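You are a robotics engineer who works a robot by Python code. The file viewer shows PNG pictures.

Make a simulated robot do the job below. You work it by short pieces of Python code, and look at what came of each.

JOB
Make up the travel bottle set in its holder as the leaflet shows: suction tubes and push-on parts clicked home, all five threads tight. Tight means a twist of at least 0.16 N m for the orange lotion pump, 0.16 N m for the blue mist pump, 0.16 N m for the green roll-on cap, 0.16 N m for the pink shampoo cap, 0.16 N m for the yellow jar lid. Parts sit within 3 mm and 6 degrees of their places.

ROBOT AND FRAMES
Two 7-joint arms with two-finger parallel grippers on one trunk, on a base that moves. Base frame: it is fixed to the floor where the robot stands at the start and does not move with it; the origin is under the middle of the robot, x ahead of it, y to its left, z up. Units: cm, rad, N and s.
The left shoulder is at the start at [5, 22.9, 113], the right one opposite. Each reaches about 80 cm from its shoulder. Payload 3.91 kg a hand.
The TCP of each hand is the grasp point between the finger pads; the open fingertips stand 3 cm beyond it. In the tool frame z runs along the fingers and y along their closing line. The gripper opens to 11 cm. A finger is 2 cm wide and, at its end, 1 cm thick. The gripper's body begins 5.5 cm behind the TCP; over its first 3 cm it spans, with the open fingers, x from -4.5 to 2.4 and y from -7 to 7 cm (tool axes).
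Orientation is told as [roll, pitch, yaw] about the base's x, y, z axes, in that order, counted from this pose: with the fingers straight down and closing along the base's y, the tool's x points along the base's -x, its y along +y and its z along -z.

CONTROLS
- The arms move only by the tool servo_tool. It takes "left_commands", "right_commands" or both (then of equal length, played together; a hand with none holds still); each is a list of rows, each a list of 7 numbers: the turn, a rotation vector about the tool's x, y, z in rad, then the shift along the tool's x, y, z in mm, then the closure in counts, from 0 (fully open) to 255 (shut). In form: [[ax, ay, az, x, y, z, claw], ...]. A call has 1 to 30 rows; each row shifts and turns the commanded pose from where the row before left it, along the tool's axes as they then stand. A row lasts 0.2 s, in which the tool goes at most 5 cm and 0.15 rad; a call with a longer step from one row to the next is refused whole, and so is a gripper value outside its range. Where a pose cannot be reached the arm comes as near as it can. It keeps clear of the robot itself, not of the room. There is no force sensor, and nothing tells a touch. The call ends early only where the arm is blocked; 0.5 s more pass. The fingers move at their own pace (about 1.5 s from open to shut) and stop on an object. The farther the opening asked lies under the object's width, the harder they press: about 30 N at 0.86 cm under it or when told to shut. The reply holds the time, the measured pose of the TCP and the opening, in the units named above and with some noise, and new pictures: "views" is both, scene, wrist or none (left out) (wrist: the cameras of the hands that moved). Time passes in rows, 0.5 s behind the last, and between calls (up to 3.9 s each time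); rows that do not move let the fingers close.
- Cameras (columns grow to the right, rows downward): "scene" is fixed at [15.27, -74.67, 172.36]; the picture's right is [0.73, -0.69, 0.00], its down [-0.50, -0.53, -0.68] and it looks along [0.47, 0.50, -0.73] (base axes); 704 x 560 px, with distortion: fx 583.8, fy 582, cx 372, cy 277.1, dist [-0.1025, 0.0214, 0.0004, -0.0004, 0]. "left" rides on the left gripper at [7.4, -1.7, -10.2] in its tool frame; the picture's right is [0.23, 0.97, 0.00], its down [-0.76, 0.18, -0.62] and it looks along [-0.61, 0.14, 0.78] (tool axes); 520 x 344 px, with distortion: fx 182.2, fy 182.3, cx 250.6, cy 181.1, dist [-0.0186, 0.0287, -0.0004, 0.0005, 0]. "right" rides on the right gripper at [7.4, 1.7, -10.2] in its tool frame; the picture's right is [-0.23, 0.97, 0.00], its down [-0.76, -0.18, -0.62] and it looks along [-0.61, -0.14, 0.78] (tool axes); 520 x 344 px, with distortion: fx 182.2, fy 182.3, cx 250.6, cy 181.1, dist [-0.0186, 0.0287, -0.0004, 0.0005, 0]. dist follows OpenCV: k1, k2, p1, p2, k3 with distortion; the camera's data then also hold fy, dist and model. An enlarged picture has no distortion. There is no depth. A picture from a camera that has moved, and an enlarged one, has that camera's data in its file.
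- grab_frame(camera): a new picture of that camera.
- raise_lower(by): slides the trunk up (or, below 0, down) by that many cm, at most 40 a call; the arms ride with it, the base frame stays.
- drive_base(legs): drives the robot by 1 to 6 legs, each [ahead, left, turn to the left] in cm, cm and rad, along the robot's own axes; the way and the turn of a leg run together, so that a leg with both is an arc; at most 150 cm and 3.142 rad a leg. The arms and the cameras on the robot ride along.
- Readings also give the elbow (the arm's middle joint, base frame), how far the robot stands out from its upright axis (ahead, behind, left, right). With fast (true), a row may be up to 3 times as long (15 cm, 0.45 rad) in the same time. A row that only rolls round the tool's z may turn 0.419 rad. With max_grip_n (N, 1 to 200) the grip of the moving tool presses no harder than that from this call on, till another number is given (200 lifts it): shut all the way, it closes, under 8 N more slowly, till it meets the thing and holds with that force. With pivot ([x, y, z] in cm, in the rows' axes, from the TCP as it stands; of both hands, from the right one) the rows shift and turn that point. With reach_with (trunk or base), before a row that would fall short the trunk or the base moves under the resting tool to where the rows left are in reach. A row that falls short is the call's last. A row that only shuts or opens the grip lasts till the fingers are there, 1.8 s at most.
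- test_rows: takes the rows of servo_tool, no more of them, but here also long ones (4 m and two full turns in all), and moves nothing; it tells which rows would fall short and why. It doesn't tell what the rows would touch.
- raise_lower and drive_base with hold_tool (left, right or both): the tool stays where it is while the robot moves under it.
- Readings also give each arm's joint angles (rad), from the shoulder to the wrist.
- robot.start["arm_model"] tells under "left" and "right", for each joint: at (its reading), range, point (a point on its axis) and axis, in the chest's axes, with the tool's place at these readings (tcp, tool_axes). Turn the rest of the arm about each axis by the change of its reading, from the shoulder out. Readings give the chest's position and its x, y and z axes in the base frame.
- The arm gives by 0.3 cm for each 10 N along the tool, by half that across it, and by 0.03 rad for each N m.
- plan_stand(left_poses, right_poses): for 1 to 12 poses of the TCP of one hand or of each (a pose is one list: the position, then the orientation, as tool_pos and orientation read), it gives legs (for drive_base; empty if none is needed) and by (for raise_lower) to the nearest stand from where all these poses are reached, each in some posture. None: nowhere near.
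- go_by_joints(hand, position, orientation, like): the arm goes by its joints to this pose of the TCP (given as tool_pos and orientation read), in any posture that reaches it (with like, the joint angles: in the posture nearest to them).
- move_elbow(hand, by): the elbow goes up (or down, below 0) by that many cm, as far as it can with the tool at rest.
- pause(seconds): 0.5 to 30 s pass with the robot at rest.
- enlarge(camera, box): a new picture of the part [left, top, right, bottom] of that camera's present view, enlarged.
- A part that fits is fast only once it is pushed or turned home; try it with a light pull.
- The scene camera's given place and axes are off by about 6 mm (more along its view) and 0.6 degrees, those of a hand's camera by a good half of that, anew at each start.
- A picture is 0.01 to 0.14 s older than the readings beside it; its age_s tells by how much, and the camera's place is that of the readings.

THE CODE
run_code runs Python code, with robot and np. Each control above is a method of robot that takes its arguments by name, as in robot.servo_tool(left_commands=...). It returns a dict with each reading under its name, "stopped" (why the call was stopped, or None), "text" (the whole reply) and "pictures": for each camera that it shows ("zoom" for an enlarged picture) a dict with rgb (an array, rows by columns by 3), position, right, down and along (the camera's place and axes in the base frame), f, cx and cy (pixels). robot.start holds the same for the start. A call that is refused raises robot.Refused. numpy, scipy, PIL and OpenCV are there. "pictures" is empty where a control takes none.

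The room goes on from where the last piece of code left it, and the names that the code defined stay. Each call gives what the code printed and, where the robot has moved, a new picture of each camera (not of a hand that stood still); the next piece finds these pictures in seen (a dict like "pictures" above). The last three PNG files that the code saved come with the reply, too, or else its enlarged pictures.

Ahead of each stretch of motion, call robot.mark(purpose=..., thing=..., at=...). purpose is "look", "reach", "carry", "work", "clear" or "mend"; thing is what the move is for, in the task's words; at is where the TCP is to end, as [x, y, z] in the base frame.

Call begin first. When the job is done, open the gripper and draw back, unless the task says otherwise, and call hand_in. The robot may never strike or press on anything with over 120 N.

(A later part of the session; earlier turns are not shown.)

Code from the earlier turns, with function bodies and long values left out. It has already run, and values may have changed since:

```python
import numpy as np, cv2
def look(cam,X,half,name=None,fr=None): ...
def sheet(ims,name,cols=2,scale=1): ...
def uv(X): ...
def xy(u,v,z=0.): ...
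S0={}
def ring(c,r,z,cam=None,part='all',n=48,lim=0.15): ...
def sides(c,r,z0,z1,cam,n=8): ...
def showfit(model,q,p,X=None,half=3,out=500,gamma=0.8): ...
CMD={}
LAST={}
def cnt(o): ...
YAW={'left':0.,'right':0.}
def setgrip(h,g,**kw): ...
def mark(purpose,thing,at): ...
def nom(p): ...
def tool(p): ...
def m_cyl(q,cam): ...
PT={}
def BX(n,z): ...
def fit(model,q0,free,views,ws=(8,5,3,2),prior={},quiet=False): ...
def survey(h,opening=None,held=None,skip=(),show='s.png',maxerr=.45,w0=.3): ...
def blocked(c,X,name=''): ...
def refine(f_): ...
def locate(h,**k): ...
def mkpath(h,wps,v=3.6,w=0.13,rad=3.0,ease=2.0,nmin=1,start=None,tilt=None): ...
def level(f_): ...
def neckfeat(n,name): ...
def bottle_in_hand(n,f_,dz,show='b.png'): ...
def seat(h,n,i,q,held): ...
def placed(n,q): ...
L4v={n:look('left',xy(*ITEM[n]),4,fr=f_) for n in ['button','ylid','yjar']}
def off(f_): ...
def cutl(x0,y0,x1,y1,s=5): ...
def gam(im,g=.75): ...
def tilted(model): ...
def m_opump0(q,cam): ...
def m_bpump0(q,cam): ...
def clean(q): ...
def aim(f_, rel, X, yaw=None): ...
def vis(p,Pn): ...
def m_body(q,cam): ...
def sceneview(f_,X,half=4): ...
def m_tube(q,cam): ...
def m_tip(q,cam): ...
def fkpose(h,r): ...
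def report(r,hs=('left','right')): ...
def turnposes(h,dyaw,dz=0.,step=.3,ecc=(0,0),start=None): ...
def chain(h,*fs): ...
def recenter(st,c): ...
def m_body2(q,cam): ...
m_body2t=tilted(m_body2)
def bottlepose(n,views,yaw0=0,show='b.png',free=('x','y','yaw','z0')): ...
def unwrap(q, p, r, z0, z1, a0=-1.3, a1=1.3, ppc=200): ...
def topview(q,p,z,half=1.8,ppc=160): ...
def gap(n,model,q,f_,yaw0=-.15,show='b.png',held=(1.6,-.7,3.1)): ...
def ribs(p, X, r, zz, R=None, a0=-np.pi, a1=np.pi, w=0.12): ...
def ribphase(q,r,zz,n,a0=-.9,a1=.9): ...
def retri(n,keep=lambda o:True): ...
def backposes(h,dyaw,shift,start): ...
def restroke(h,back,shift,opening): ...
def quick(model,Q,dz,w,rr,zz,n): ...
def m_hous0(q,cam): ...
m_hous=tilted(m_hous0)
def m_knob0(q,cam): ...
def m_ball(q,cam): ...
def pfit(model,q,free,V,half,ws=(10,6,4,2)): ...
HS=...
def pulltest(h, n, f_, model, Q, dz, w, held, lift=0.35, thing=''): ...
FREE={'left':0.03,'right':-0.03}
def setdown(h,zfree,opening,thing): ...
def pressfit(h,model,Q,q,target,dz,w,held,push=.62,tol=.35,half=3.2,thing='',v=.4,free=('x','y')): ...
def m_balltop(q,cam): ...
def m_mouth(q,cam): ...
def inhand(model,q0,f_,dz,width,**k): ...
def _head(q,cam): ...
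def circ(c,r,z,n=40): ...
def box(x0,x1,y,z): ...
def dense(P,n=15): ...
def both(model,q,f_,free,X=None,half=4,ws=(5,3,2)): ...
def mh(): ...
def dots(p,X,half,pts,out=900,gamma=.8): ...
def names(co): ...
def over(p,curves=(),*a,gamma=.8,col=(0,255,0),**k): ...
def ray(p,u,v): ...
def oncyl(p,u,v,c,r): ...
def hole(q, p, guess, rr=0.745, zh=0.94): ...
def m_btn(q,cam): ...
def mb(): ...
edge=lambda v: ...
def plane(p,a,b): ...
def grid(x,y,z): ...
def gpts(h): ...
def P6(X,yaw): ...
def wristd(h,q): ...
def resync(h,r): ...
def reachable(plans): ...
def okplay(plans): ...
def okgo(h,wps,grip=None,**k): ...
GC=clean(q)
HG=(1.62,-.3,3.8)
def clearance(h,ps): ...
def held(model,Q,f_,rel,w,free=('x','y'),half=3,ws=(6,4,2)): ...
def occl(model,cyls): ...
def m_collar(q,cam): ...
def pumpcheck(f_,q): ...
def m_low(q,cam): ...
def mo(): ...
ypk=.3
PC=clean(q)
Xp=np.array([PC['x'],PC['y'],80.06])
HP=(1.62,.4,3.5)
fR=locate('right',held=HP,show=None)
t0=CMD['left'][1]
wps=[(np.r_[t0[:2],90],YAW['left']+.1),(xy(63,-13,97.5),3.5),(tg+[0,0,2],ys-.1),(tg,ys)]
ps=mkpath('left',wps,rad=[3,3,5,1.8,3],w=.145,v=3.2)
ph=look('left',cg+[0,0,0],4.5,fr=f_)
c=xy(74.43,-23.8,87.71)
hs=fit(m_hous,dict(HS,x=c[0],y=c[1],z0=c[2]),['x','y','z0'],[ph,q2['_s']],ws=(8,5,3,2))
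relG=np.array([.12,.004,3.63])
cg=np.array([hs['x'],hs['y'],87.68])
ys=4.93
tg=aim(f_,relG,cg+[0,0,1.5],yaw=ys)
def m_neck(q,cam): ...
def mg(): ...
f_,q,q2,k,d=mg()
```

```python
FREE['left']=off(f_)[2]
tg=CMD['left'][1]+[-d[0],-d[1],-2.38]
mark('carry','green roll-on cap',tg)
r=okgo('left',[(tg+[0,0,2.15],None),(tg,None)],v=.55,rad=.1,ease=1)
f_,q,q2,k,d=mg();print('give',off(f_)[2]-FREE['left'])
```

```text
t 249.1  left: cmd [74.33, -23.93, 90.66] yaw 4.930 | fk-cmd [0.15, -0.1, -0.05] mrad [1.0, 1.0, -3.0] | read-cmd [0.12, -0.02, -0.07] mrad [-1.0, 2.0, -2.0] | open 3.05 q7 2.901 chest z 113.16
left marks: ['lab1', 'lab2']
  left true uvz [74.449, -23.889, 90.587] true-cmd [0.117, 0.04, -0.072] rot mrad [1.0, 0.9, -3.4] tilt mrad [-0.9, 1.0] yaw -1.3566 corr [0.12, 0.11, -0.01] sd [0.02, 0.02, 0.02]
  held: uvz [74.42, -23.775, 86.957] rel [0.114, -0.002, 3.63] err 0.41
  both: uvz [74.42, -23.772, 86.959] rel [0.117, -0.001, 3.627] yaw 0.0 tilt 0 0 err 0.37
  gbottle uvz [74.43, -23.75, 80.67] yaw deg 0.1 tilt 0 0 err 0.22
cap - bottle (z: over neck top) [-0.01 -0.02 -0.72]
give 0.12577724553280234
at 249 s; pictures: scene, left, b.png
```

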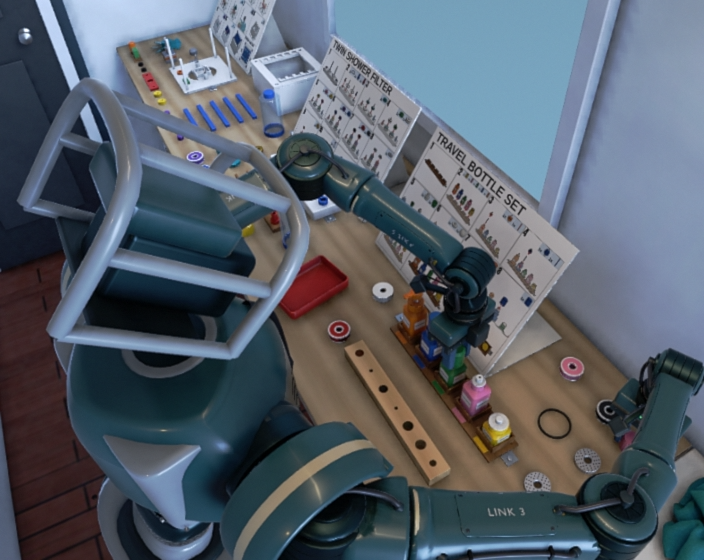

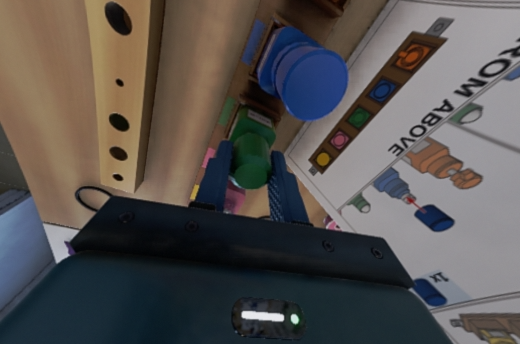

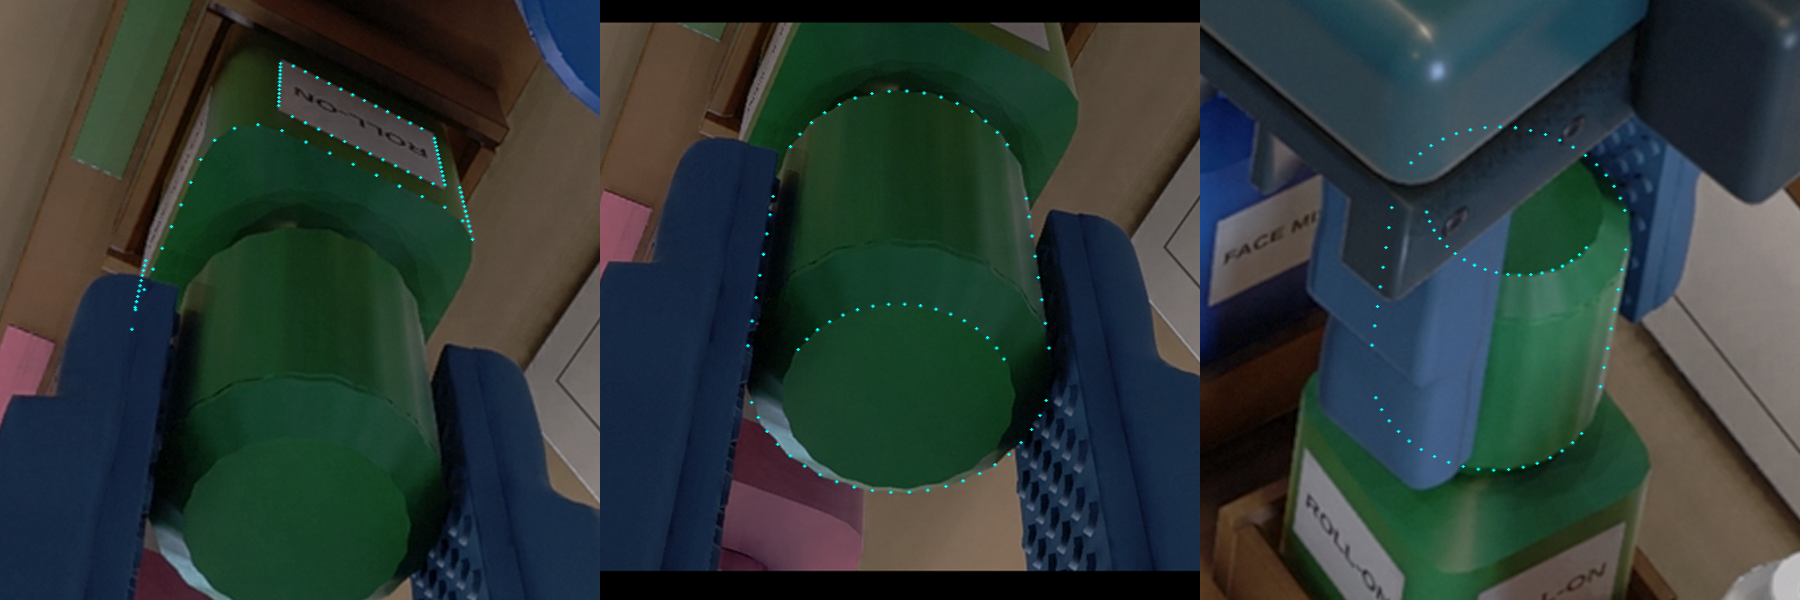

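```python
t0=CMD['left'][1];mark('work','green roll-on cap: screw on',t0-[0,0,.4])
ps,g=chain('left',(lambda s:[(s[0],s[1]-[0,0,.17],s[2])],255),(lambda s:turnposes('left',-4.5,-4.5*.3/(2*np.pi),step=.3,ecc=(.116,0),start=s),255))
r=okplay({'left':(ps,g)})
f_,q,q2,k,d=mg();print('give',off(f_)[2]-FREE['left'])
def ribn(q,r_,zz):
    p=q['_p'];R_=tool(p)[0]@np.diag([1.,-1,-1]);a,rr,g=ribs(p,q['_X'],r_,zz,R=R_,a0=-.9,a1=.9,w=.07)
    for n in range(14,26):
        A=np.stack([np.cos(n*a),np.sin(n*a),1+0*a,np.cos(a),np.sin(a)],1);c=np.linalg.lstsq(A*g[:,None]**.5,rr*g**.5,rcond=None)[0];print(n,round(np.hypot(c[0],c[1]),4),round(np.arctan2(c[1],c[0])/n,3),end=' | ')
ribn(q,1.145,3.88)
```

```text
t 252.7  left: cmd [74.41, -23.77, 90.27] yaw 0.430 | fk-cmd [0.14, -0.09, 0.19] mrad [6.0, -2.0, 5.0] | read-cmd [0.01, -0.0, 0.16] mrad [5.0, -1.0, 6.0] | open 3.05 q7 -1.567 chest z 113.48
left marks: ['redsp', 'ksp', 'whsp', 'lab0', 'lab1', 'lab2', 'lab3']
  left true uvz [74.523, -23.816, 90.436] true-cmd [0.11, -0.048, 0.163] rot mrad [5.6, -2.9, 4.7] tilt mrad [2.9, 5.6] yaw 0.4347 corr [0.04, -0.04, -0.02] sd [0.01, 0.01, 0.0]
  held: uvz [74.418, -23.861, 86.806] rel [0.132, -0.011, 3.63] err 0.41
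  both: uvz [74.438, -23.84, 86.763] rel [0.106, -0.0, 3.673] yaw 0.0 tilt 0 0 err 0.39
  gbottle uvz [74.42, -23.84, 80.71] yaw deg -9.9 tilt 0 0 err 0.18
cap - bottle (z: over neck top) [ 0.   -0.03 -0.87]
give 0.36031894857275404
14 0.0021 0.223 | 15 0.0039 -0.18 | 16 0.0042 -0.146 | 17 0.0041 -0.086 | 18 0.0059 -0.039 | 19 0.0088 -0.012 | 20 0.0103 0.002 | 21 0.0085 0.016 | 22 0.0056 0.035 | 23 0.0038 0.076 | 24 0.0047 0.105 | 25 0.0044 0.115 |
at 253 s; pictures: scene, left, b.png
```

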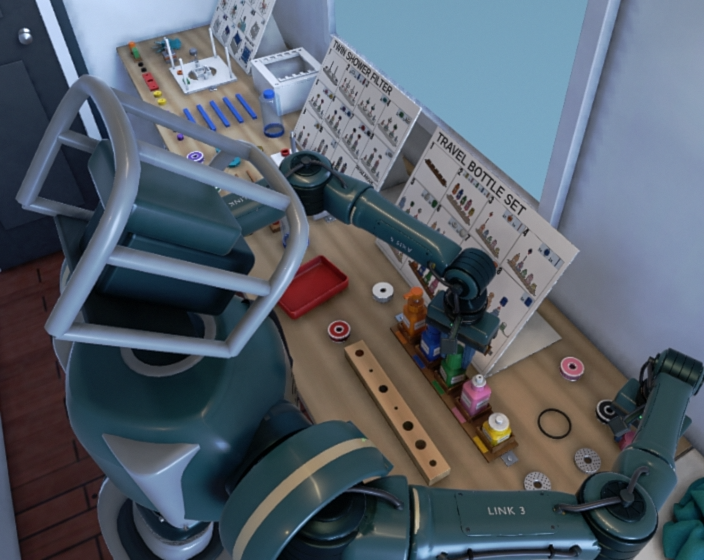

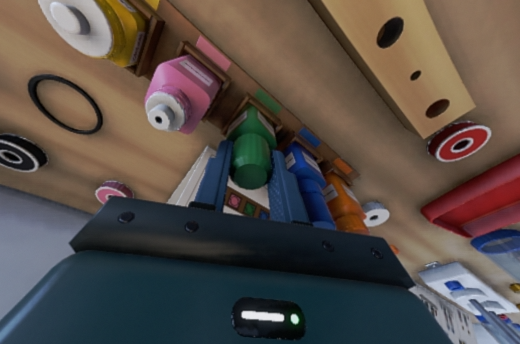

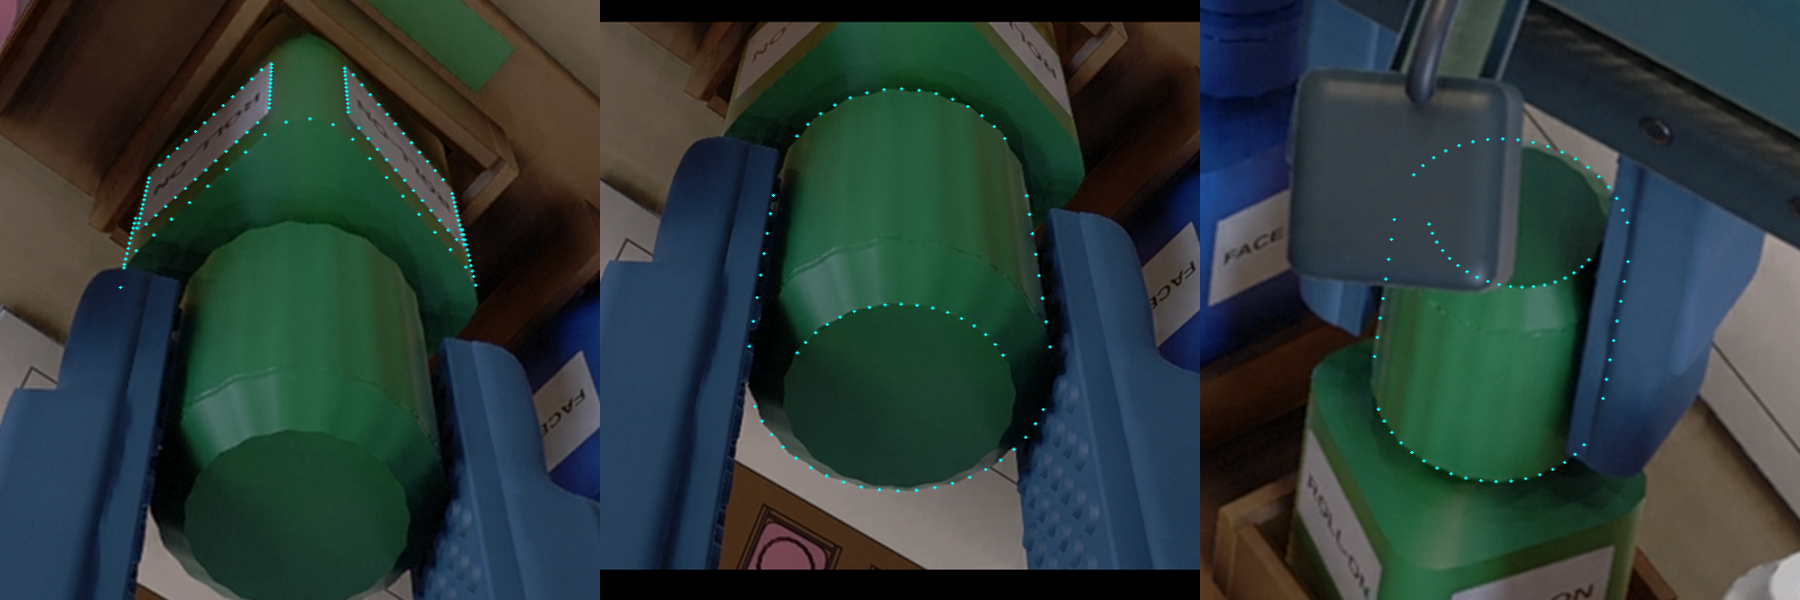

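```python
prevp=q['_p']
ps=turnposes('left',-1.3,-.04,step=.3,ecc=(.116,0))
r=okplay({'left':(ps,255)})
f_,q,q2,k,d=mg();print('give',off(f_)[2]-FREE['left']);ribphase(q,1.145,3.88,19);ribphase(q,1.145,3.88,20)
```

```text
t 254.1  left: cmd [74.38, -23.91, 90.23] yaw -0.870 | fk-cmd [0.13, -0.19, 0.16] mrad [-1.0, 0.0, 3.0] | read-cmd [0.05, -0.07, -0.03] mrad [-1.0, -1.0, 5.0] | open 3.05 q7 -2.868 chest z 113.48
left marks: ['lab1', 'lab2', 'lab3', 'lab4']
  left true uvz [74.499, -23.914, 90.354] true-cmd [0.116, -0.008, 0.12] rot mrad [0.4, -0.4, 2.6] tilt mrad [0.4, 0.4] yaw -0.8674 corr [0.06, 0.0, -0.03] sd [0.01, 0.01, 0.01]
  held: uvz [74.421, -23.823, 86.724] rel [0.119, -0.003, 3.63] err 0.38
  both: uvz [74.436, -23.835, 86.694] rel [0.1, 0.001, 3.659] yaw 0.0 tilt 0 0 err 0.45
  gbottle uvz [74.39, -23.84, 80.63] yaw deg -5.8 tilt 0 0 err 0.73
cap - bottle (z: over neck top) [ 0.03  0.02 -0.96]
give 0.31787670531740275
  rib phase 0.010 rad (spacing 0.331), size 0.009
  rib phase 0.003 rad (spacing 0.314), size 0.010
at 254 s; pictures: scene, left, b.png
```

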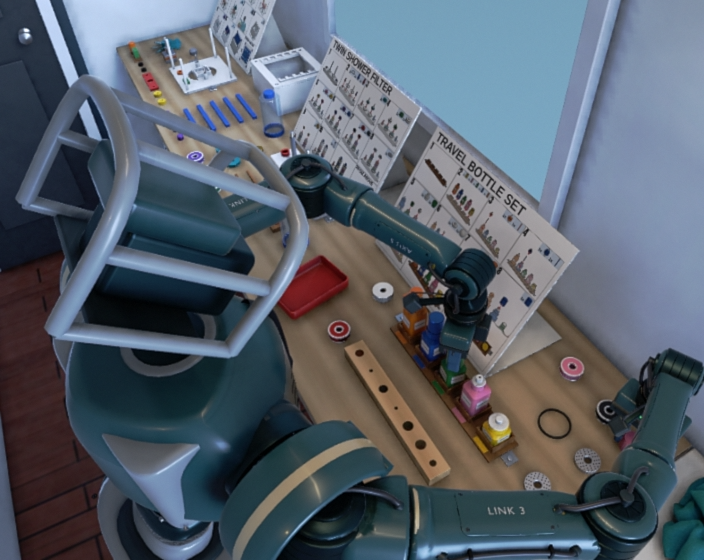

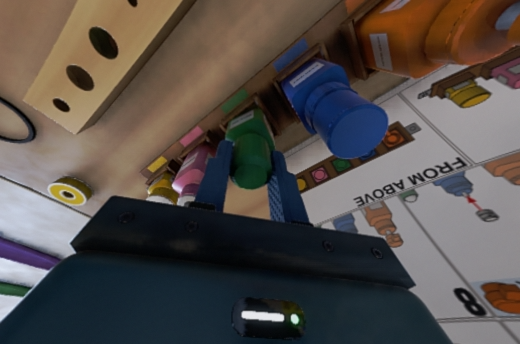

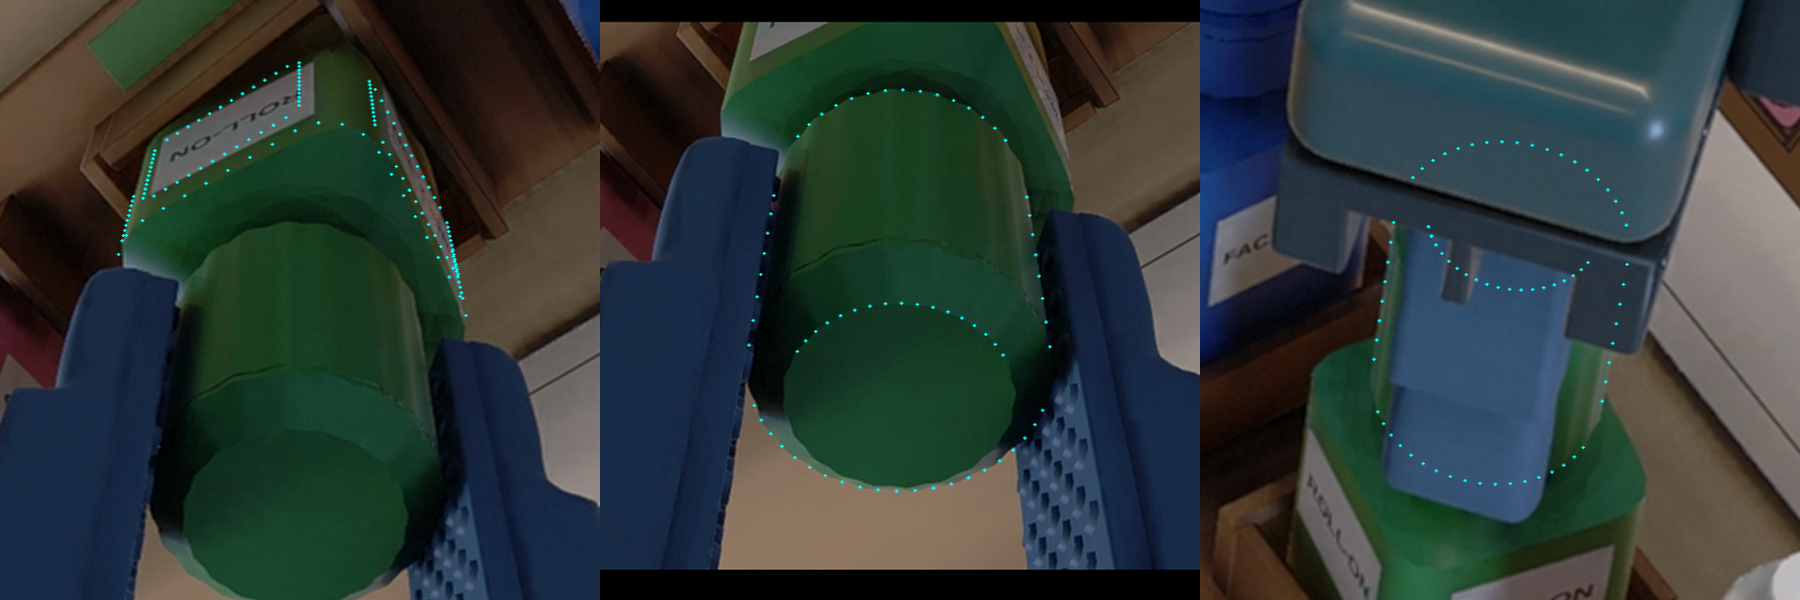

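```python
mark('work','green roll-on cap: screw tight',CMD['left'][1]-[0,0,.2])
ps,g=chain('left',(None,cnt(4.2)),(lambda s:backposes('left',5.8,xy(-.085,.09,.1),s),cnt(4.2)),(None,255))
r=okplay({'left':(ps,g)})
f_=locate('left',held=HG,show=None);zc=86.72
relG=np.array([0,0,tool(f_)[1][2]-zc]);q=held(m_cyl,GC,f_,relG,3.09);relG=q['_rel'];ribphase(q,1.145,3.88,20)
ps=turnposes('left',-3.9,-3.9*.3/(2*np.pi),step=.3,ecc=relG[:2])
r=okplay({'left':(ps,255)})
def mg(y0=-.17):
    f_=locate('left',held=HG,show=None)
    q=held(m_cyl,GC,f_,relG,3.09);q2=both(m_cyl,q,f_,('x','y','z0'),X=cg+[0,0,1.5],half=6)
    ph=look('left',cg+[0,0,-2],4.5,fr=f_);ph['hide']=(3.09,HG);nom(ph)
    k=bottlepose('gbottle',[ph,q2['_s']],y0,show=None,free=('x','y','yaw','z0'))
    d=np.array([q['x']-k['x'],q['y']-k['y'],q['z0']-87.68]);print('cap - bottle (z: over neck top)',uv(d).round(3),'give',round(off(f_)[2]-FREE['left'],2));ribphase(q,1.145,3.88,20)
    sheet([showfit(m_body2t,k,ph,X=cg-[0,0,2],half=4,out=600),showfit(m_cyl,q,q['_p'],half=3.2,out=600),showfit(m_cyl,q2,q2['_s'],X=cg+[0,0,1],half=4,out=600)],'b.png',3)
    return f_,q,q2,k,d
f_,q,q2,k,d=mg()
```

```text
t 258.7  left: cmd [74.3, -23.82, 90.33] yaw 4.930 | fk-cmd [-0.01, 0.04, 0.06] mrad [-0.0, -2.0, 2.0] | read-cmd [0.1, 0.02, 0.09] mrad [0.0, -1.0, 1.0] | open 3.02 q7 2.909 chest z 113.09
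left marks: ['lab1', 'lab2']
  left true uvz [74.425, -23.8, 90.26] true-cmd [0.128, 0.015, -0.073] rot mrad [-0.3, -1.3, -0.2] tilt mrad [1.3, -0.3] yaw -1.3534 corr [0.01, -0.11, -0.02] sd [0.01, 0.01, 0.02]
  held: uvz [74.407, -23.764, 86.72] rel [0.041, -0.014, 3.54] err 0.51
  rib phase -0.142 rad (spacing 0.314), size 0.010
t 261.7  left: cmd [74.28, -23.74, 90.15] yaw 1.030 | fk-cmd [0.01, -0.03, 0.14] mrad [3.0, -3.0, 2.0] | read-cmd [0.13, -0.16, 0.13] mrad [5.0, -2.0, 2.0] | open 3.02 q7 -0.965 chest z 113.31
left marks: ['lab2', 'lab3']
  left true uvz [74.395, -23.827, 90.179] true-cmd [0.111, -0.091, 0.032] rot mrad [3.6, -2.8, 1.1] tilt mrad [2.8, 3.6] yaw 1.0311 corr [0.17, -0.14, -0.01] sd [0.01, 0.01, 0.02]
  held: uvz [74.382, -23.863, 86.639] rel [0.054, -0.005, 3.54] err 0.51
  both: uvz [74.4, -23.819, 86.574] rel [0.007, 0.003, 3.605] yaw 0.0 tilt 0 0 err 0.35
  gbottle uvz [74.42, -23.81, 80.74] yaw deg -9.8 tilt 0 0 err 0.16
cap - bottle (z: over neck top) [-0.03 -0.05 -1.04] give 0.23
  rib phase -0.141 rad (spacing 0.314), size 0.011
at 262 s; pictures: scene, left, b.png
```

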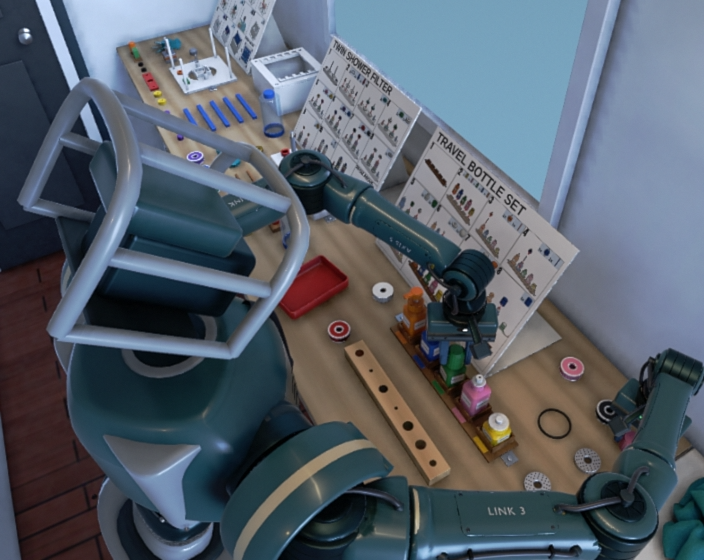

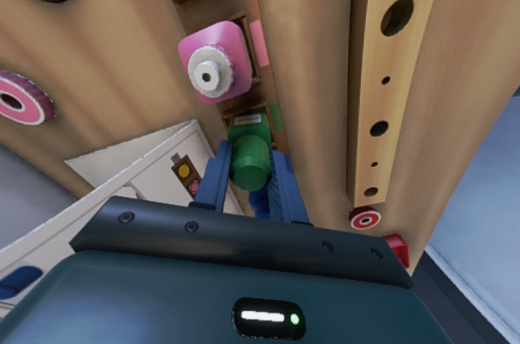

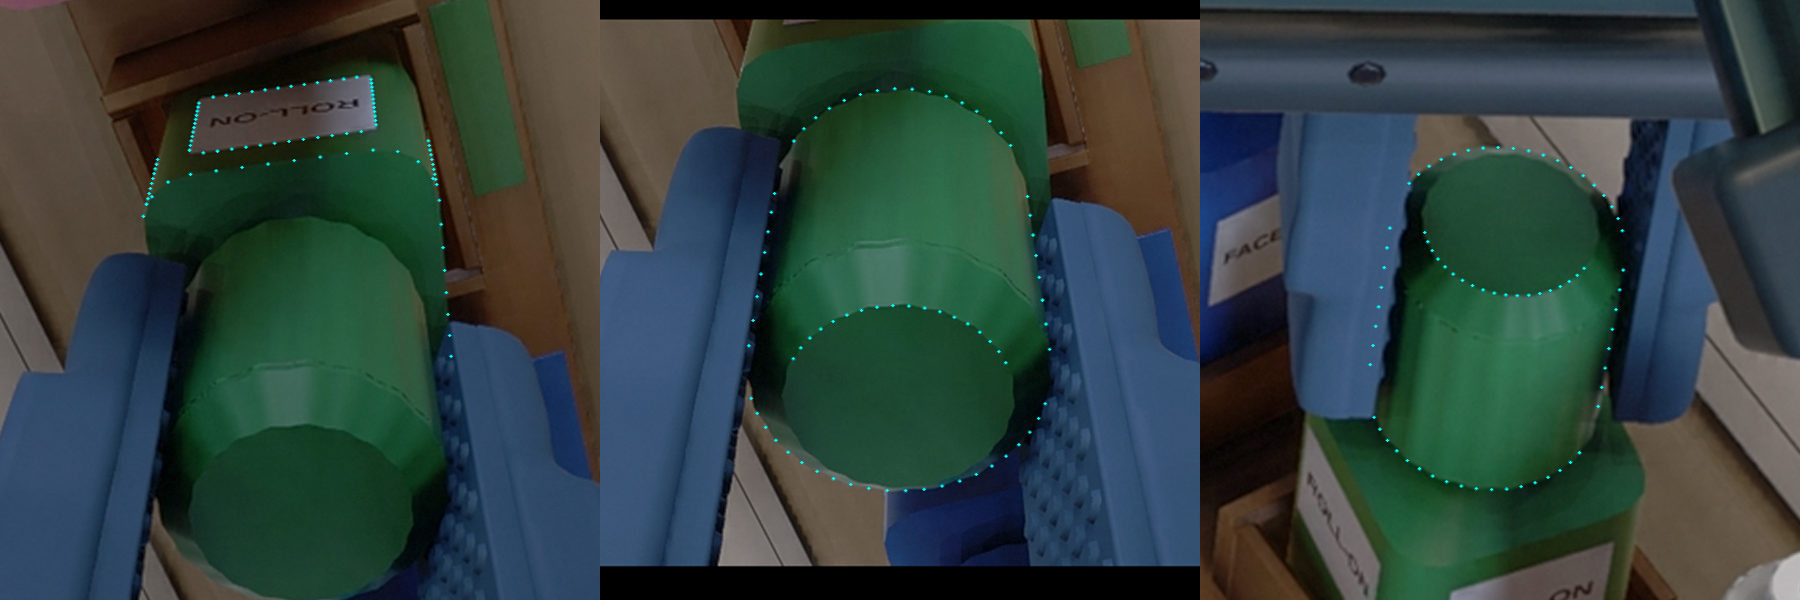

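```python
ps=turnposes('left',-1.9,-.07,step=.24,ecc=(.04,0))
r=okplay({'left':(ps,255)})
f_,q,q2,k,d=mg()
```

```text
t 263.8  left: cmd [74.29, -23.8, 90.08] yaw -0.870 | fk-cmd [0.07, 0.05, 0.13] mrad [-1.0, -2.0, 2.0] | read-cmd [0.12, -0.02, 0.02] mrad [-2.0, 1.0, 2.0] | open 3.02 q7 -2.866 chest z 113.31
left marks: ['lab1', 'lab2', 'lab3', 'lab4']
  left true uvz [74.435, -23.758, 90.072] true-cmd [0.146, 0.043, -0.005] rot mrad [-4.6, -0.1, 0.5] tilt mrad [0.1, -4.6] yaw -0.8695 corr [-0.06, 0.08, 0.09] sd [0.02, 0.01, 0.01]
  held: uvz [74.407, -23.731, 86.532] rel [0.051, 0.006, 3.54] err 0.6
  both: uvz [74.459, -23.779, 86.426] rel [-0.018, 0.015, 3.646] yaw 0.0 tilt 0 0 err 0.49
  gbottle uvz [74.42, -23.78, 80.74] yaw deg -9.6 tilt 0 0 err 0.2
cap - bottle (z: over neck top) [-0.02  0.05 -1.15] give 0.19
  rib phase -0.136 rad (spacing 0.314), size 0.010
at 264 s; pictures: scene, left, b.png
```

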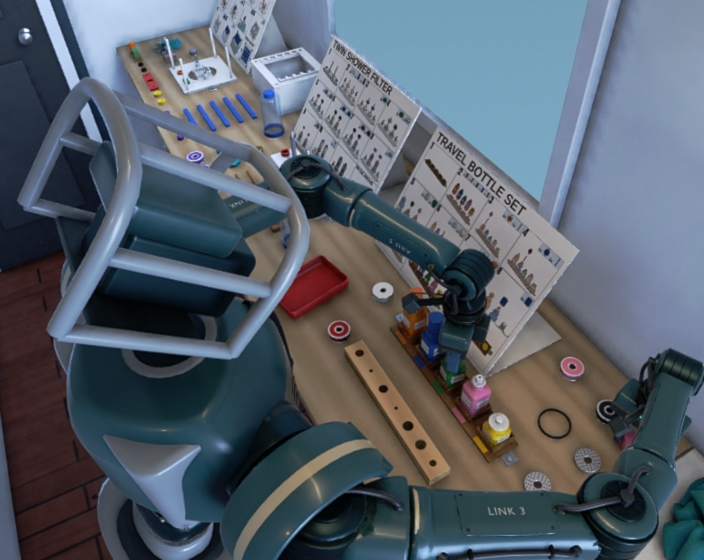

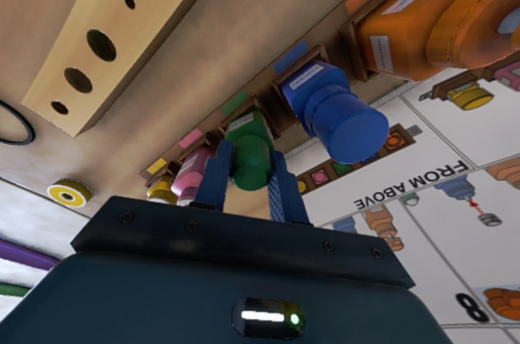

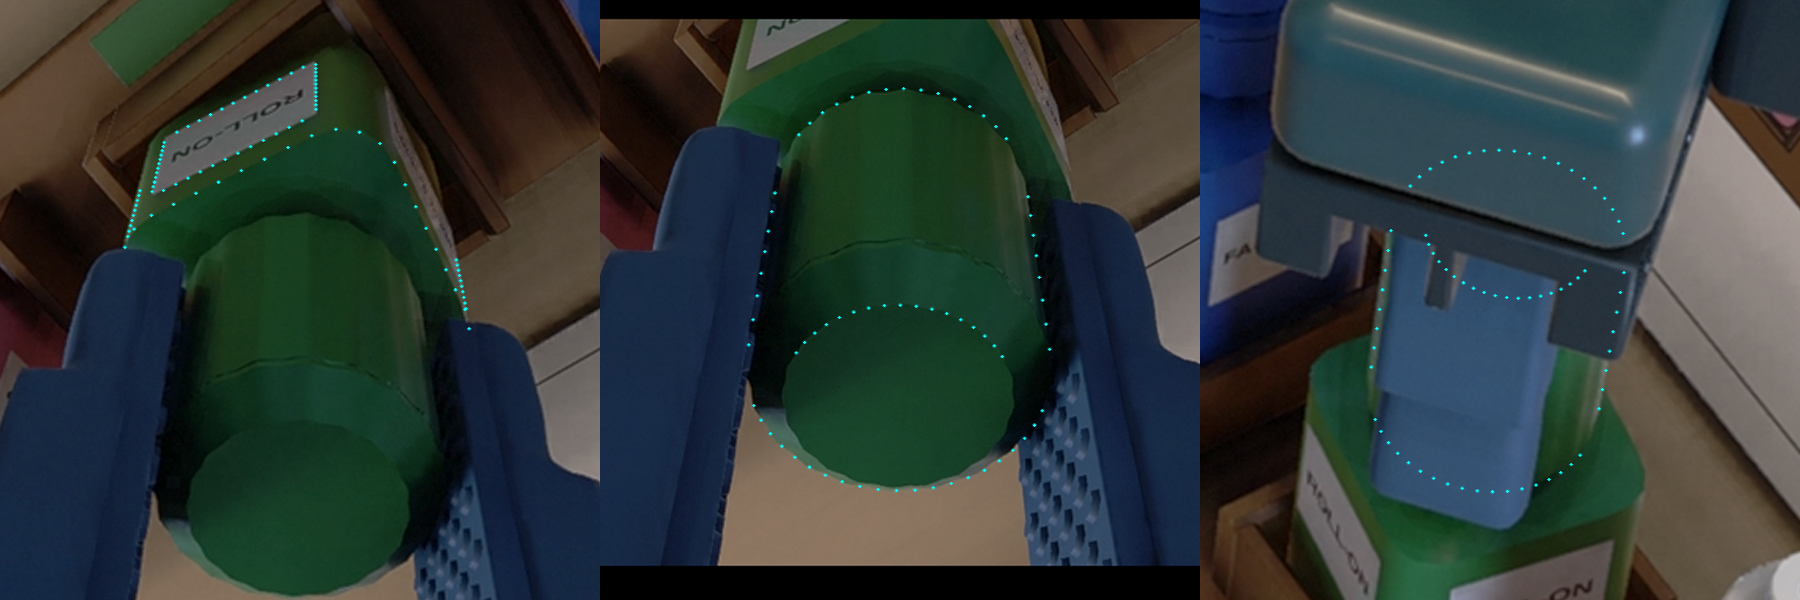

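```python
ps,g=chain('left',(None,cnt(4.2)),(lambda s:backposes('left',3.28,xy(0,-.01,.03),s),cnt(4.2)),(None,255))
r=okplay({'left':(ps,g)})
f_=locate('left',held=HG,show=None);zc=86.48
relG=np.array([0,0,tool(f_)[1][2]-zc]);q=held(m_cyl,GC,f_,relG,3.09);relG=q['_rel'];ribphase(q,1.145,3.88,20)
ps=turnposes('left',-1.55,-.06,step=.2,ecc=relG[:2])
r=okplay({'left':(ps,255)})
f_,q,q2,k,d=mg()
```

```text
t 266.7  left: cmd [74.29, -23.81, 90.11] yaw 2.410 | fk-cmd [-0.06, -0.03, 0.14] mrad [1.0, 4.0, 2.0] | read-cmd [0.15, -0.05, 0.04] mrad [1.0, 3.0, 2.0] | open 3.02 q7 0.405 chest z 113.24
left marks: ['oring']
  left true uvz [74.554, -23.725, 90.093] true-cmd [0.264, 0.086, -0.015] rot mrad [1.8, 1.5, 2.8] tilt mrad [-1.5, 1.8] yaw 2.4128 corr [0.2, -0.07, -0.1] sd [0.17, 0.09, 0.12]
  held: uvz [74.548, -23.706, 86.48] rel [-0.008, -0.009, 3.613] err 0.81
  rib phase 0.045 rad (spacing 0.314), size 0.010
t 268.7  left: cmd [74.28, -23.8, 90.05] yaw 0.860 | fk-cmd [-0.04, -0.04, 0.28] mrad [0.0, -3.0, 17.0] | read-cmd [0.04, -0.01, 0.11] mrad [1.0, -1.0, 18.0] | open 3.0 q7 -1.121 chest z 113.25
left marks: ['redsp', 'lab2', 'lab3']
  left true uvz [74.416, -23.838, 90.146] true-cmd [0.139, -0.04, 0.098] rot mrad [2.3, -1.6, 18.2] tilt mrad [1.6, 2.3] yaw 0.8782 corr [0.12, -0.1, 0.02] sd [0.01, 0.01, 0.02]
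  held: uvz [74.382, -23.924, 86.533] rel [0.097, -0.029, 3.612] err 0.78
  both: uvz [74.435, -23.81, 86.36] rel [-0.023, 0.003, 3.785] yaw 0.0 tilt 0 0 err 0.36
  gbottle uvz [74.41, -23.83, 80.72] yaw deg -10.2 tilt 0 0 err 0.17
cap - bottle (z: over neck top) [-0.03 -0.1  -1.15] give 0.3
  rib phase 0.095 rad (spacing 0.314), size 0.010
at 269 s; pictures: scene, left, b.png
```

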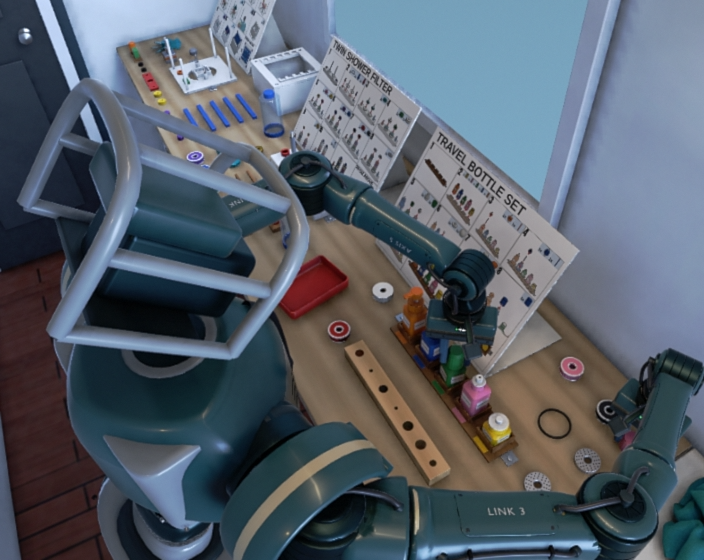

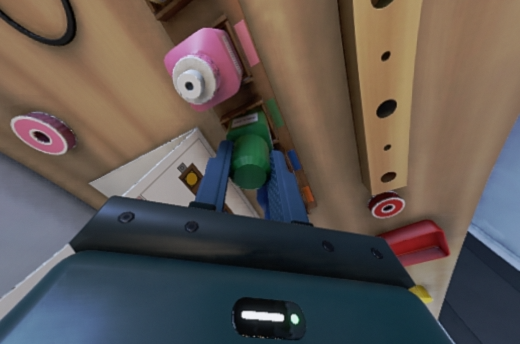

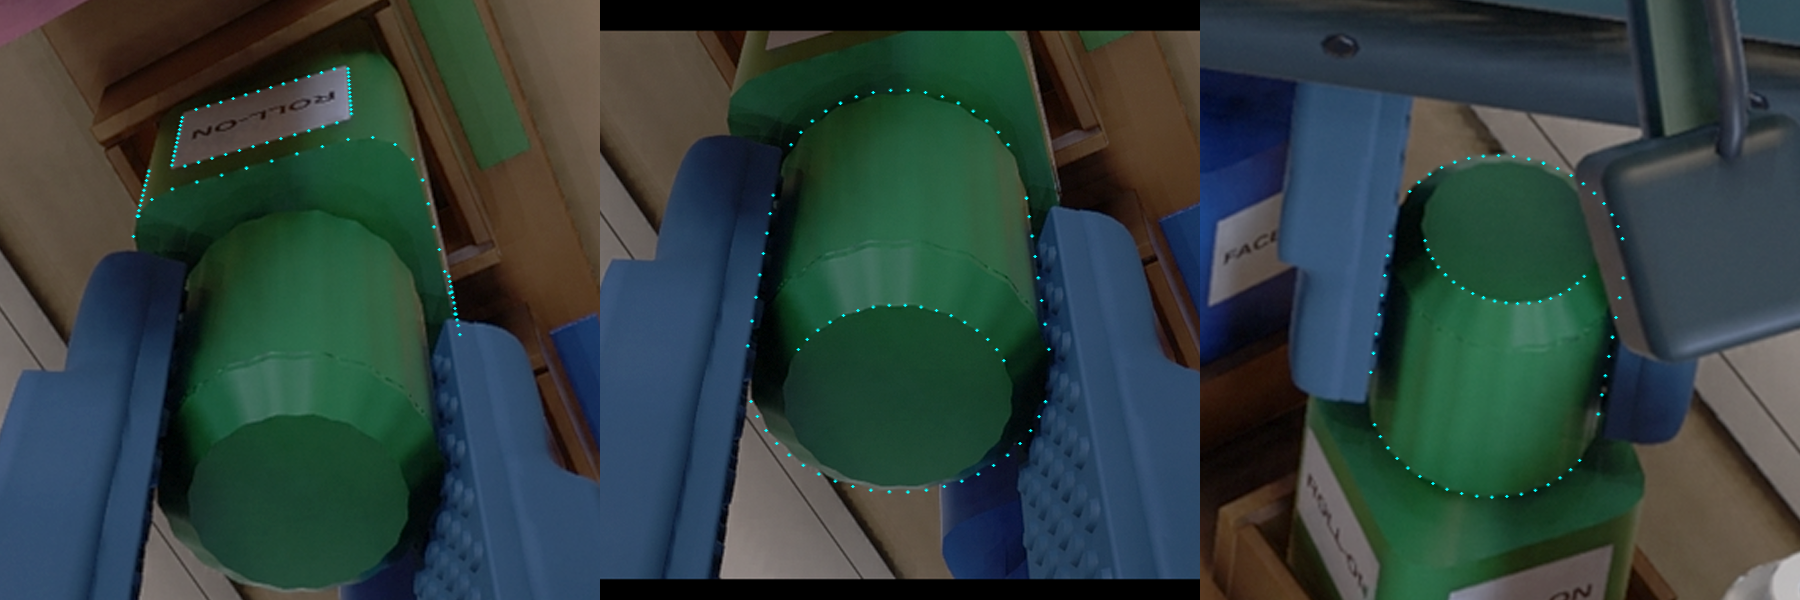

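```python
mark('work','green roll-on bottle: turn it square',CMD['left'][1]+[0,0,.1])
ps=turnposes('left',.19,.1,step=.1)
r=okplay({'left':(ps,255)})
f_,q,q2,k,d=mg(0)
```

```text
t 269.5  left: cmd [74.28, -23.8, 90.15] yaw 1.050 | fk-cmd [-0.08, 0.01, 0.07] mrad [3.0, -2.0, -5.0] | read-cmd [0.03, -0.02, 0.01] mrad [2.0, -1.0, -4.0] | open 2.97 q7 -0.953 chest z 113.24
left marks: ['lab2', 'lab3']
  left true uvz [74.411, -23.848, 90.168] true-cmd [0.134, -0.049, 0.021] rot mrad [1.6, -1.0, -7.2] tilt mrad [1.0, 1.6] yaw 1.0428 corr [0.04, -0.23, -0.01] sd [0.01, 0.02, 0.02]
  held: uvz [74.402, -23.932, 86.555] rel [0.084, -0.034, 3.613] err 0.73
  both: uvz [74.426, -23.813, 86.363] rel [-0.031, 0.005, 3.805] yaw 0.0 tilt 0 0 err 0.28
  gbottle uvz [74.43, -23.81, 80.66] yaw deg -1.1 tilt 0 0 err 0.17
cap - bottle (z: over neck top) [-0.02 -0.12 -1.12] give 0.22
  rib phase 0.090 rad (spacing 0.314), size 0.010
at 269 s; pictures: scene, left, b.png
```

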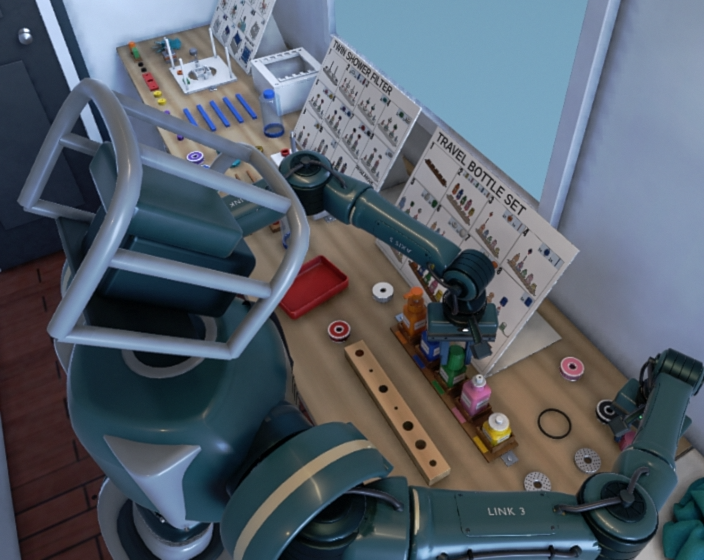

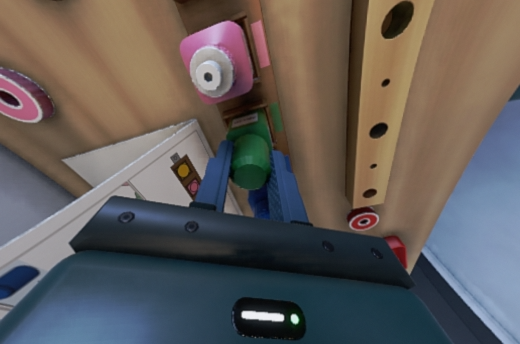

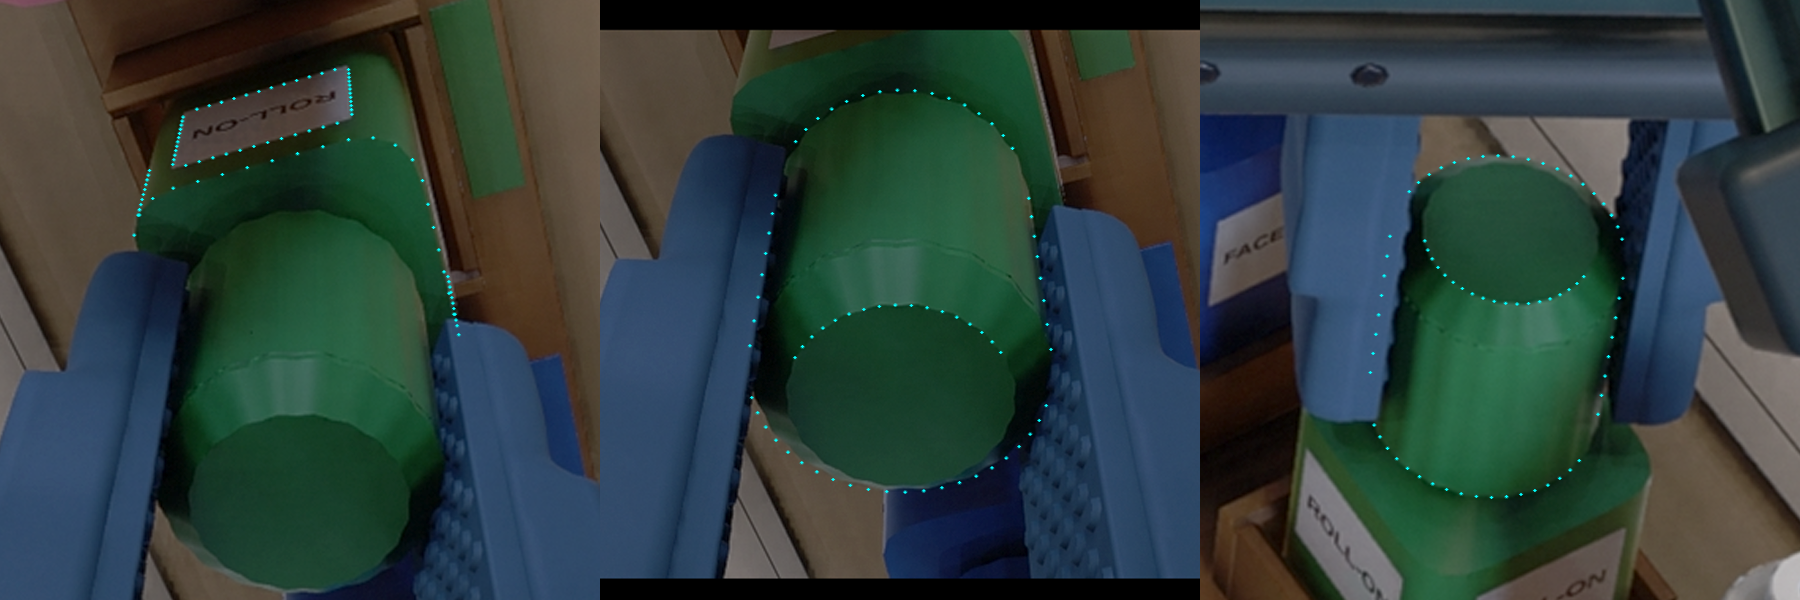

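```python
YL=clean(PT['ylid']);YL['z0']=80.06;Xy=np.array([YL['x'],YL['y'],80.06]);yy=4.5
t0=CMD['left'][1]
wps=[(np.r_[t0[:2],99],YAW['left']),(np.r_[Xy[:2],98.5],yy-.25),(np.r_[Xy[:2],87.4],yy)]
ps=mkpath('left',wps,rad=3.5,w=.145,v=3.8);ps=[(*CMD['left'],YAW['left'])]+ps
g=[cnt(4.3)]*6+[cnt(5.6)]*(len(ps)-6)
assert reachable({'left':(ps+[(ps[-1][0],np.r_[Xy[:2],83.6],yy)],cnt(5.6))}) if len(ps)<30 else True
mark('clear','green roll-on cap',np.r_[t0[:2],97])
r=setgrip('left',cnt(4.3))
mark('reach','yellow jar lid',np.r_[Xy[:2],83.7])
r=okplay({'left':(ps[1:],g[1:])})
f_=locate('left',held=None,show=None)
ph=look('left',Xy+[0,0,1.5],4,fr=f_);nom(ph);ph['hide']=(5.6,None)
q=fit(m_cyl,YL,['x','y'],[ph],ws=(12,8,4,2));print(uv([q['x'],q['y'],q['z0']]))
q2=fit(m_cyl,clean(q),['x','y','r','H','b'],[ph],ws=(4,3,2))
sheet([showfit(m_cyl,q2,ph,half=4,out=600),showfit(m_cyl,q2,S0['ylid'],half=4,out=600),showfit(m_cyl,q2,L4v['ylid'],half=4,out=600)],'b.png',3)
```

```text
t 270.0  left: cmd [74.28, -23.8, 90.15] yaw 1.050 | fk-cmd [-0.07, 0.01, 0.07] mrad [3.0, -2.0, -3.0] | read-cmd [0.02, -0.02, 0.0] mrad [2.0, -1.0, -4.0] | open 4.25 q7 -0.951 chest z 113.24
t 276.2  left: cmd [56.09, 34.69, 87.4] yaw 4.500 | fk-cmd [0.04, -0.1, 0.17] mrad [-0.0, 3.0, 1.0] | read-cmd [0.14, -0.08, 0.16] mrad [-1.0, 2.0, -0.0] | open 5.59 q7 1.213 chest z 113.45
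left marks: ['bnip']
  left true uvz [56.242, 34.683, 87.472] true-cmd [0.153, -0.009, 0.072] rot mrad [0.4, 3.5, -1.1] tilt mrad [-3.5, 0.4] yaw -1.7843 corr [0.07, 0.03, 0.02] sd [0.03, 0.04, 0.08]
{'x': 62.848, 'y': 19.779, '_err': 0.602, '_n': 69.0}
[56.01 34.7  80.06]
{'x': 62.834, 'y': 19.717, 'r': 2.059, 'H': 2.689, 'b': 0.134, '_err': 0.213, '_n': 69.0}
at 276 s; pictures: scene, left, b.png
```

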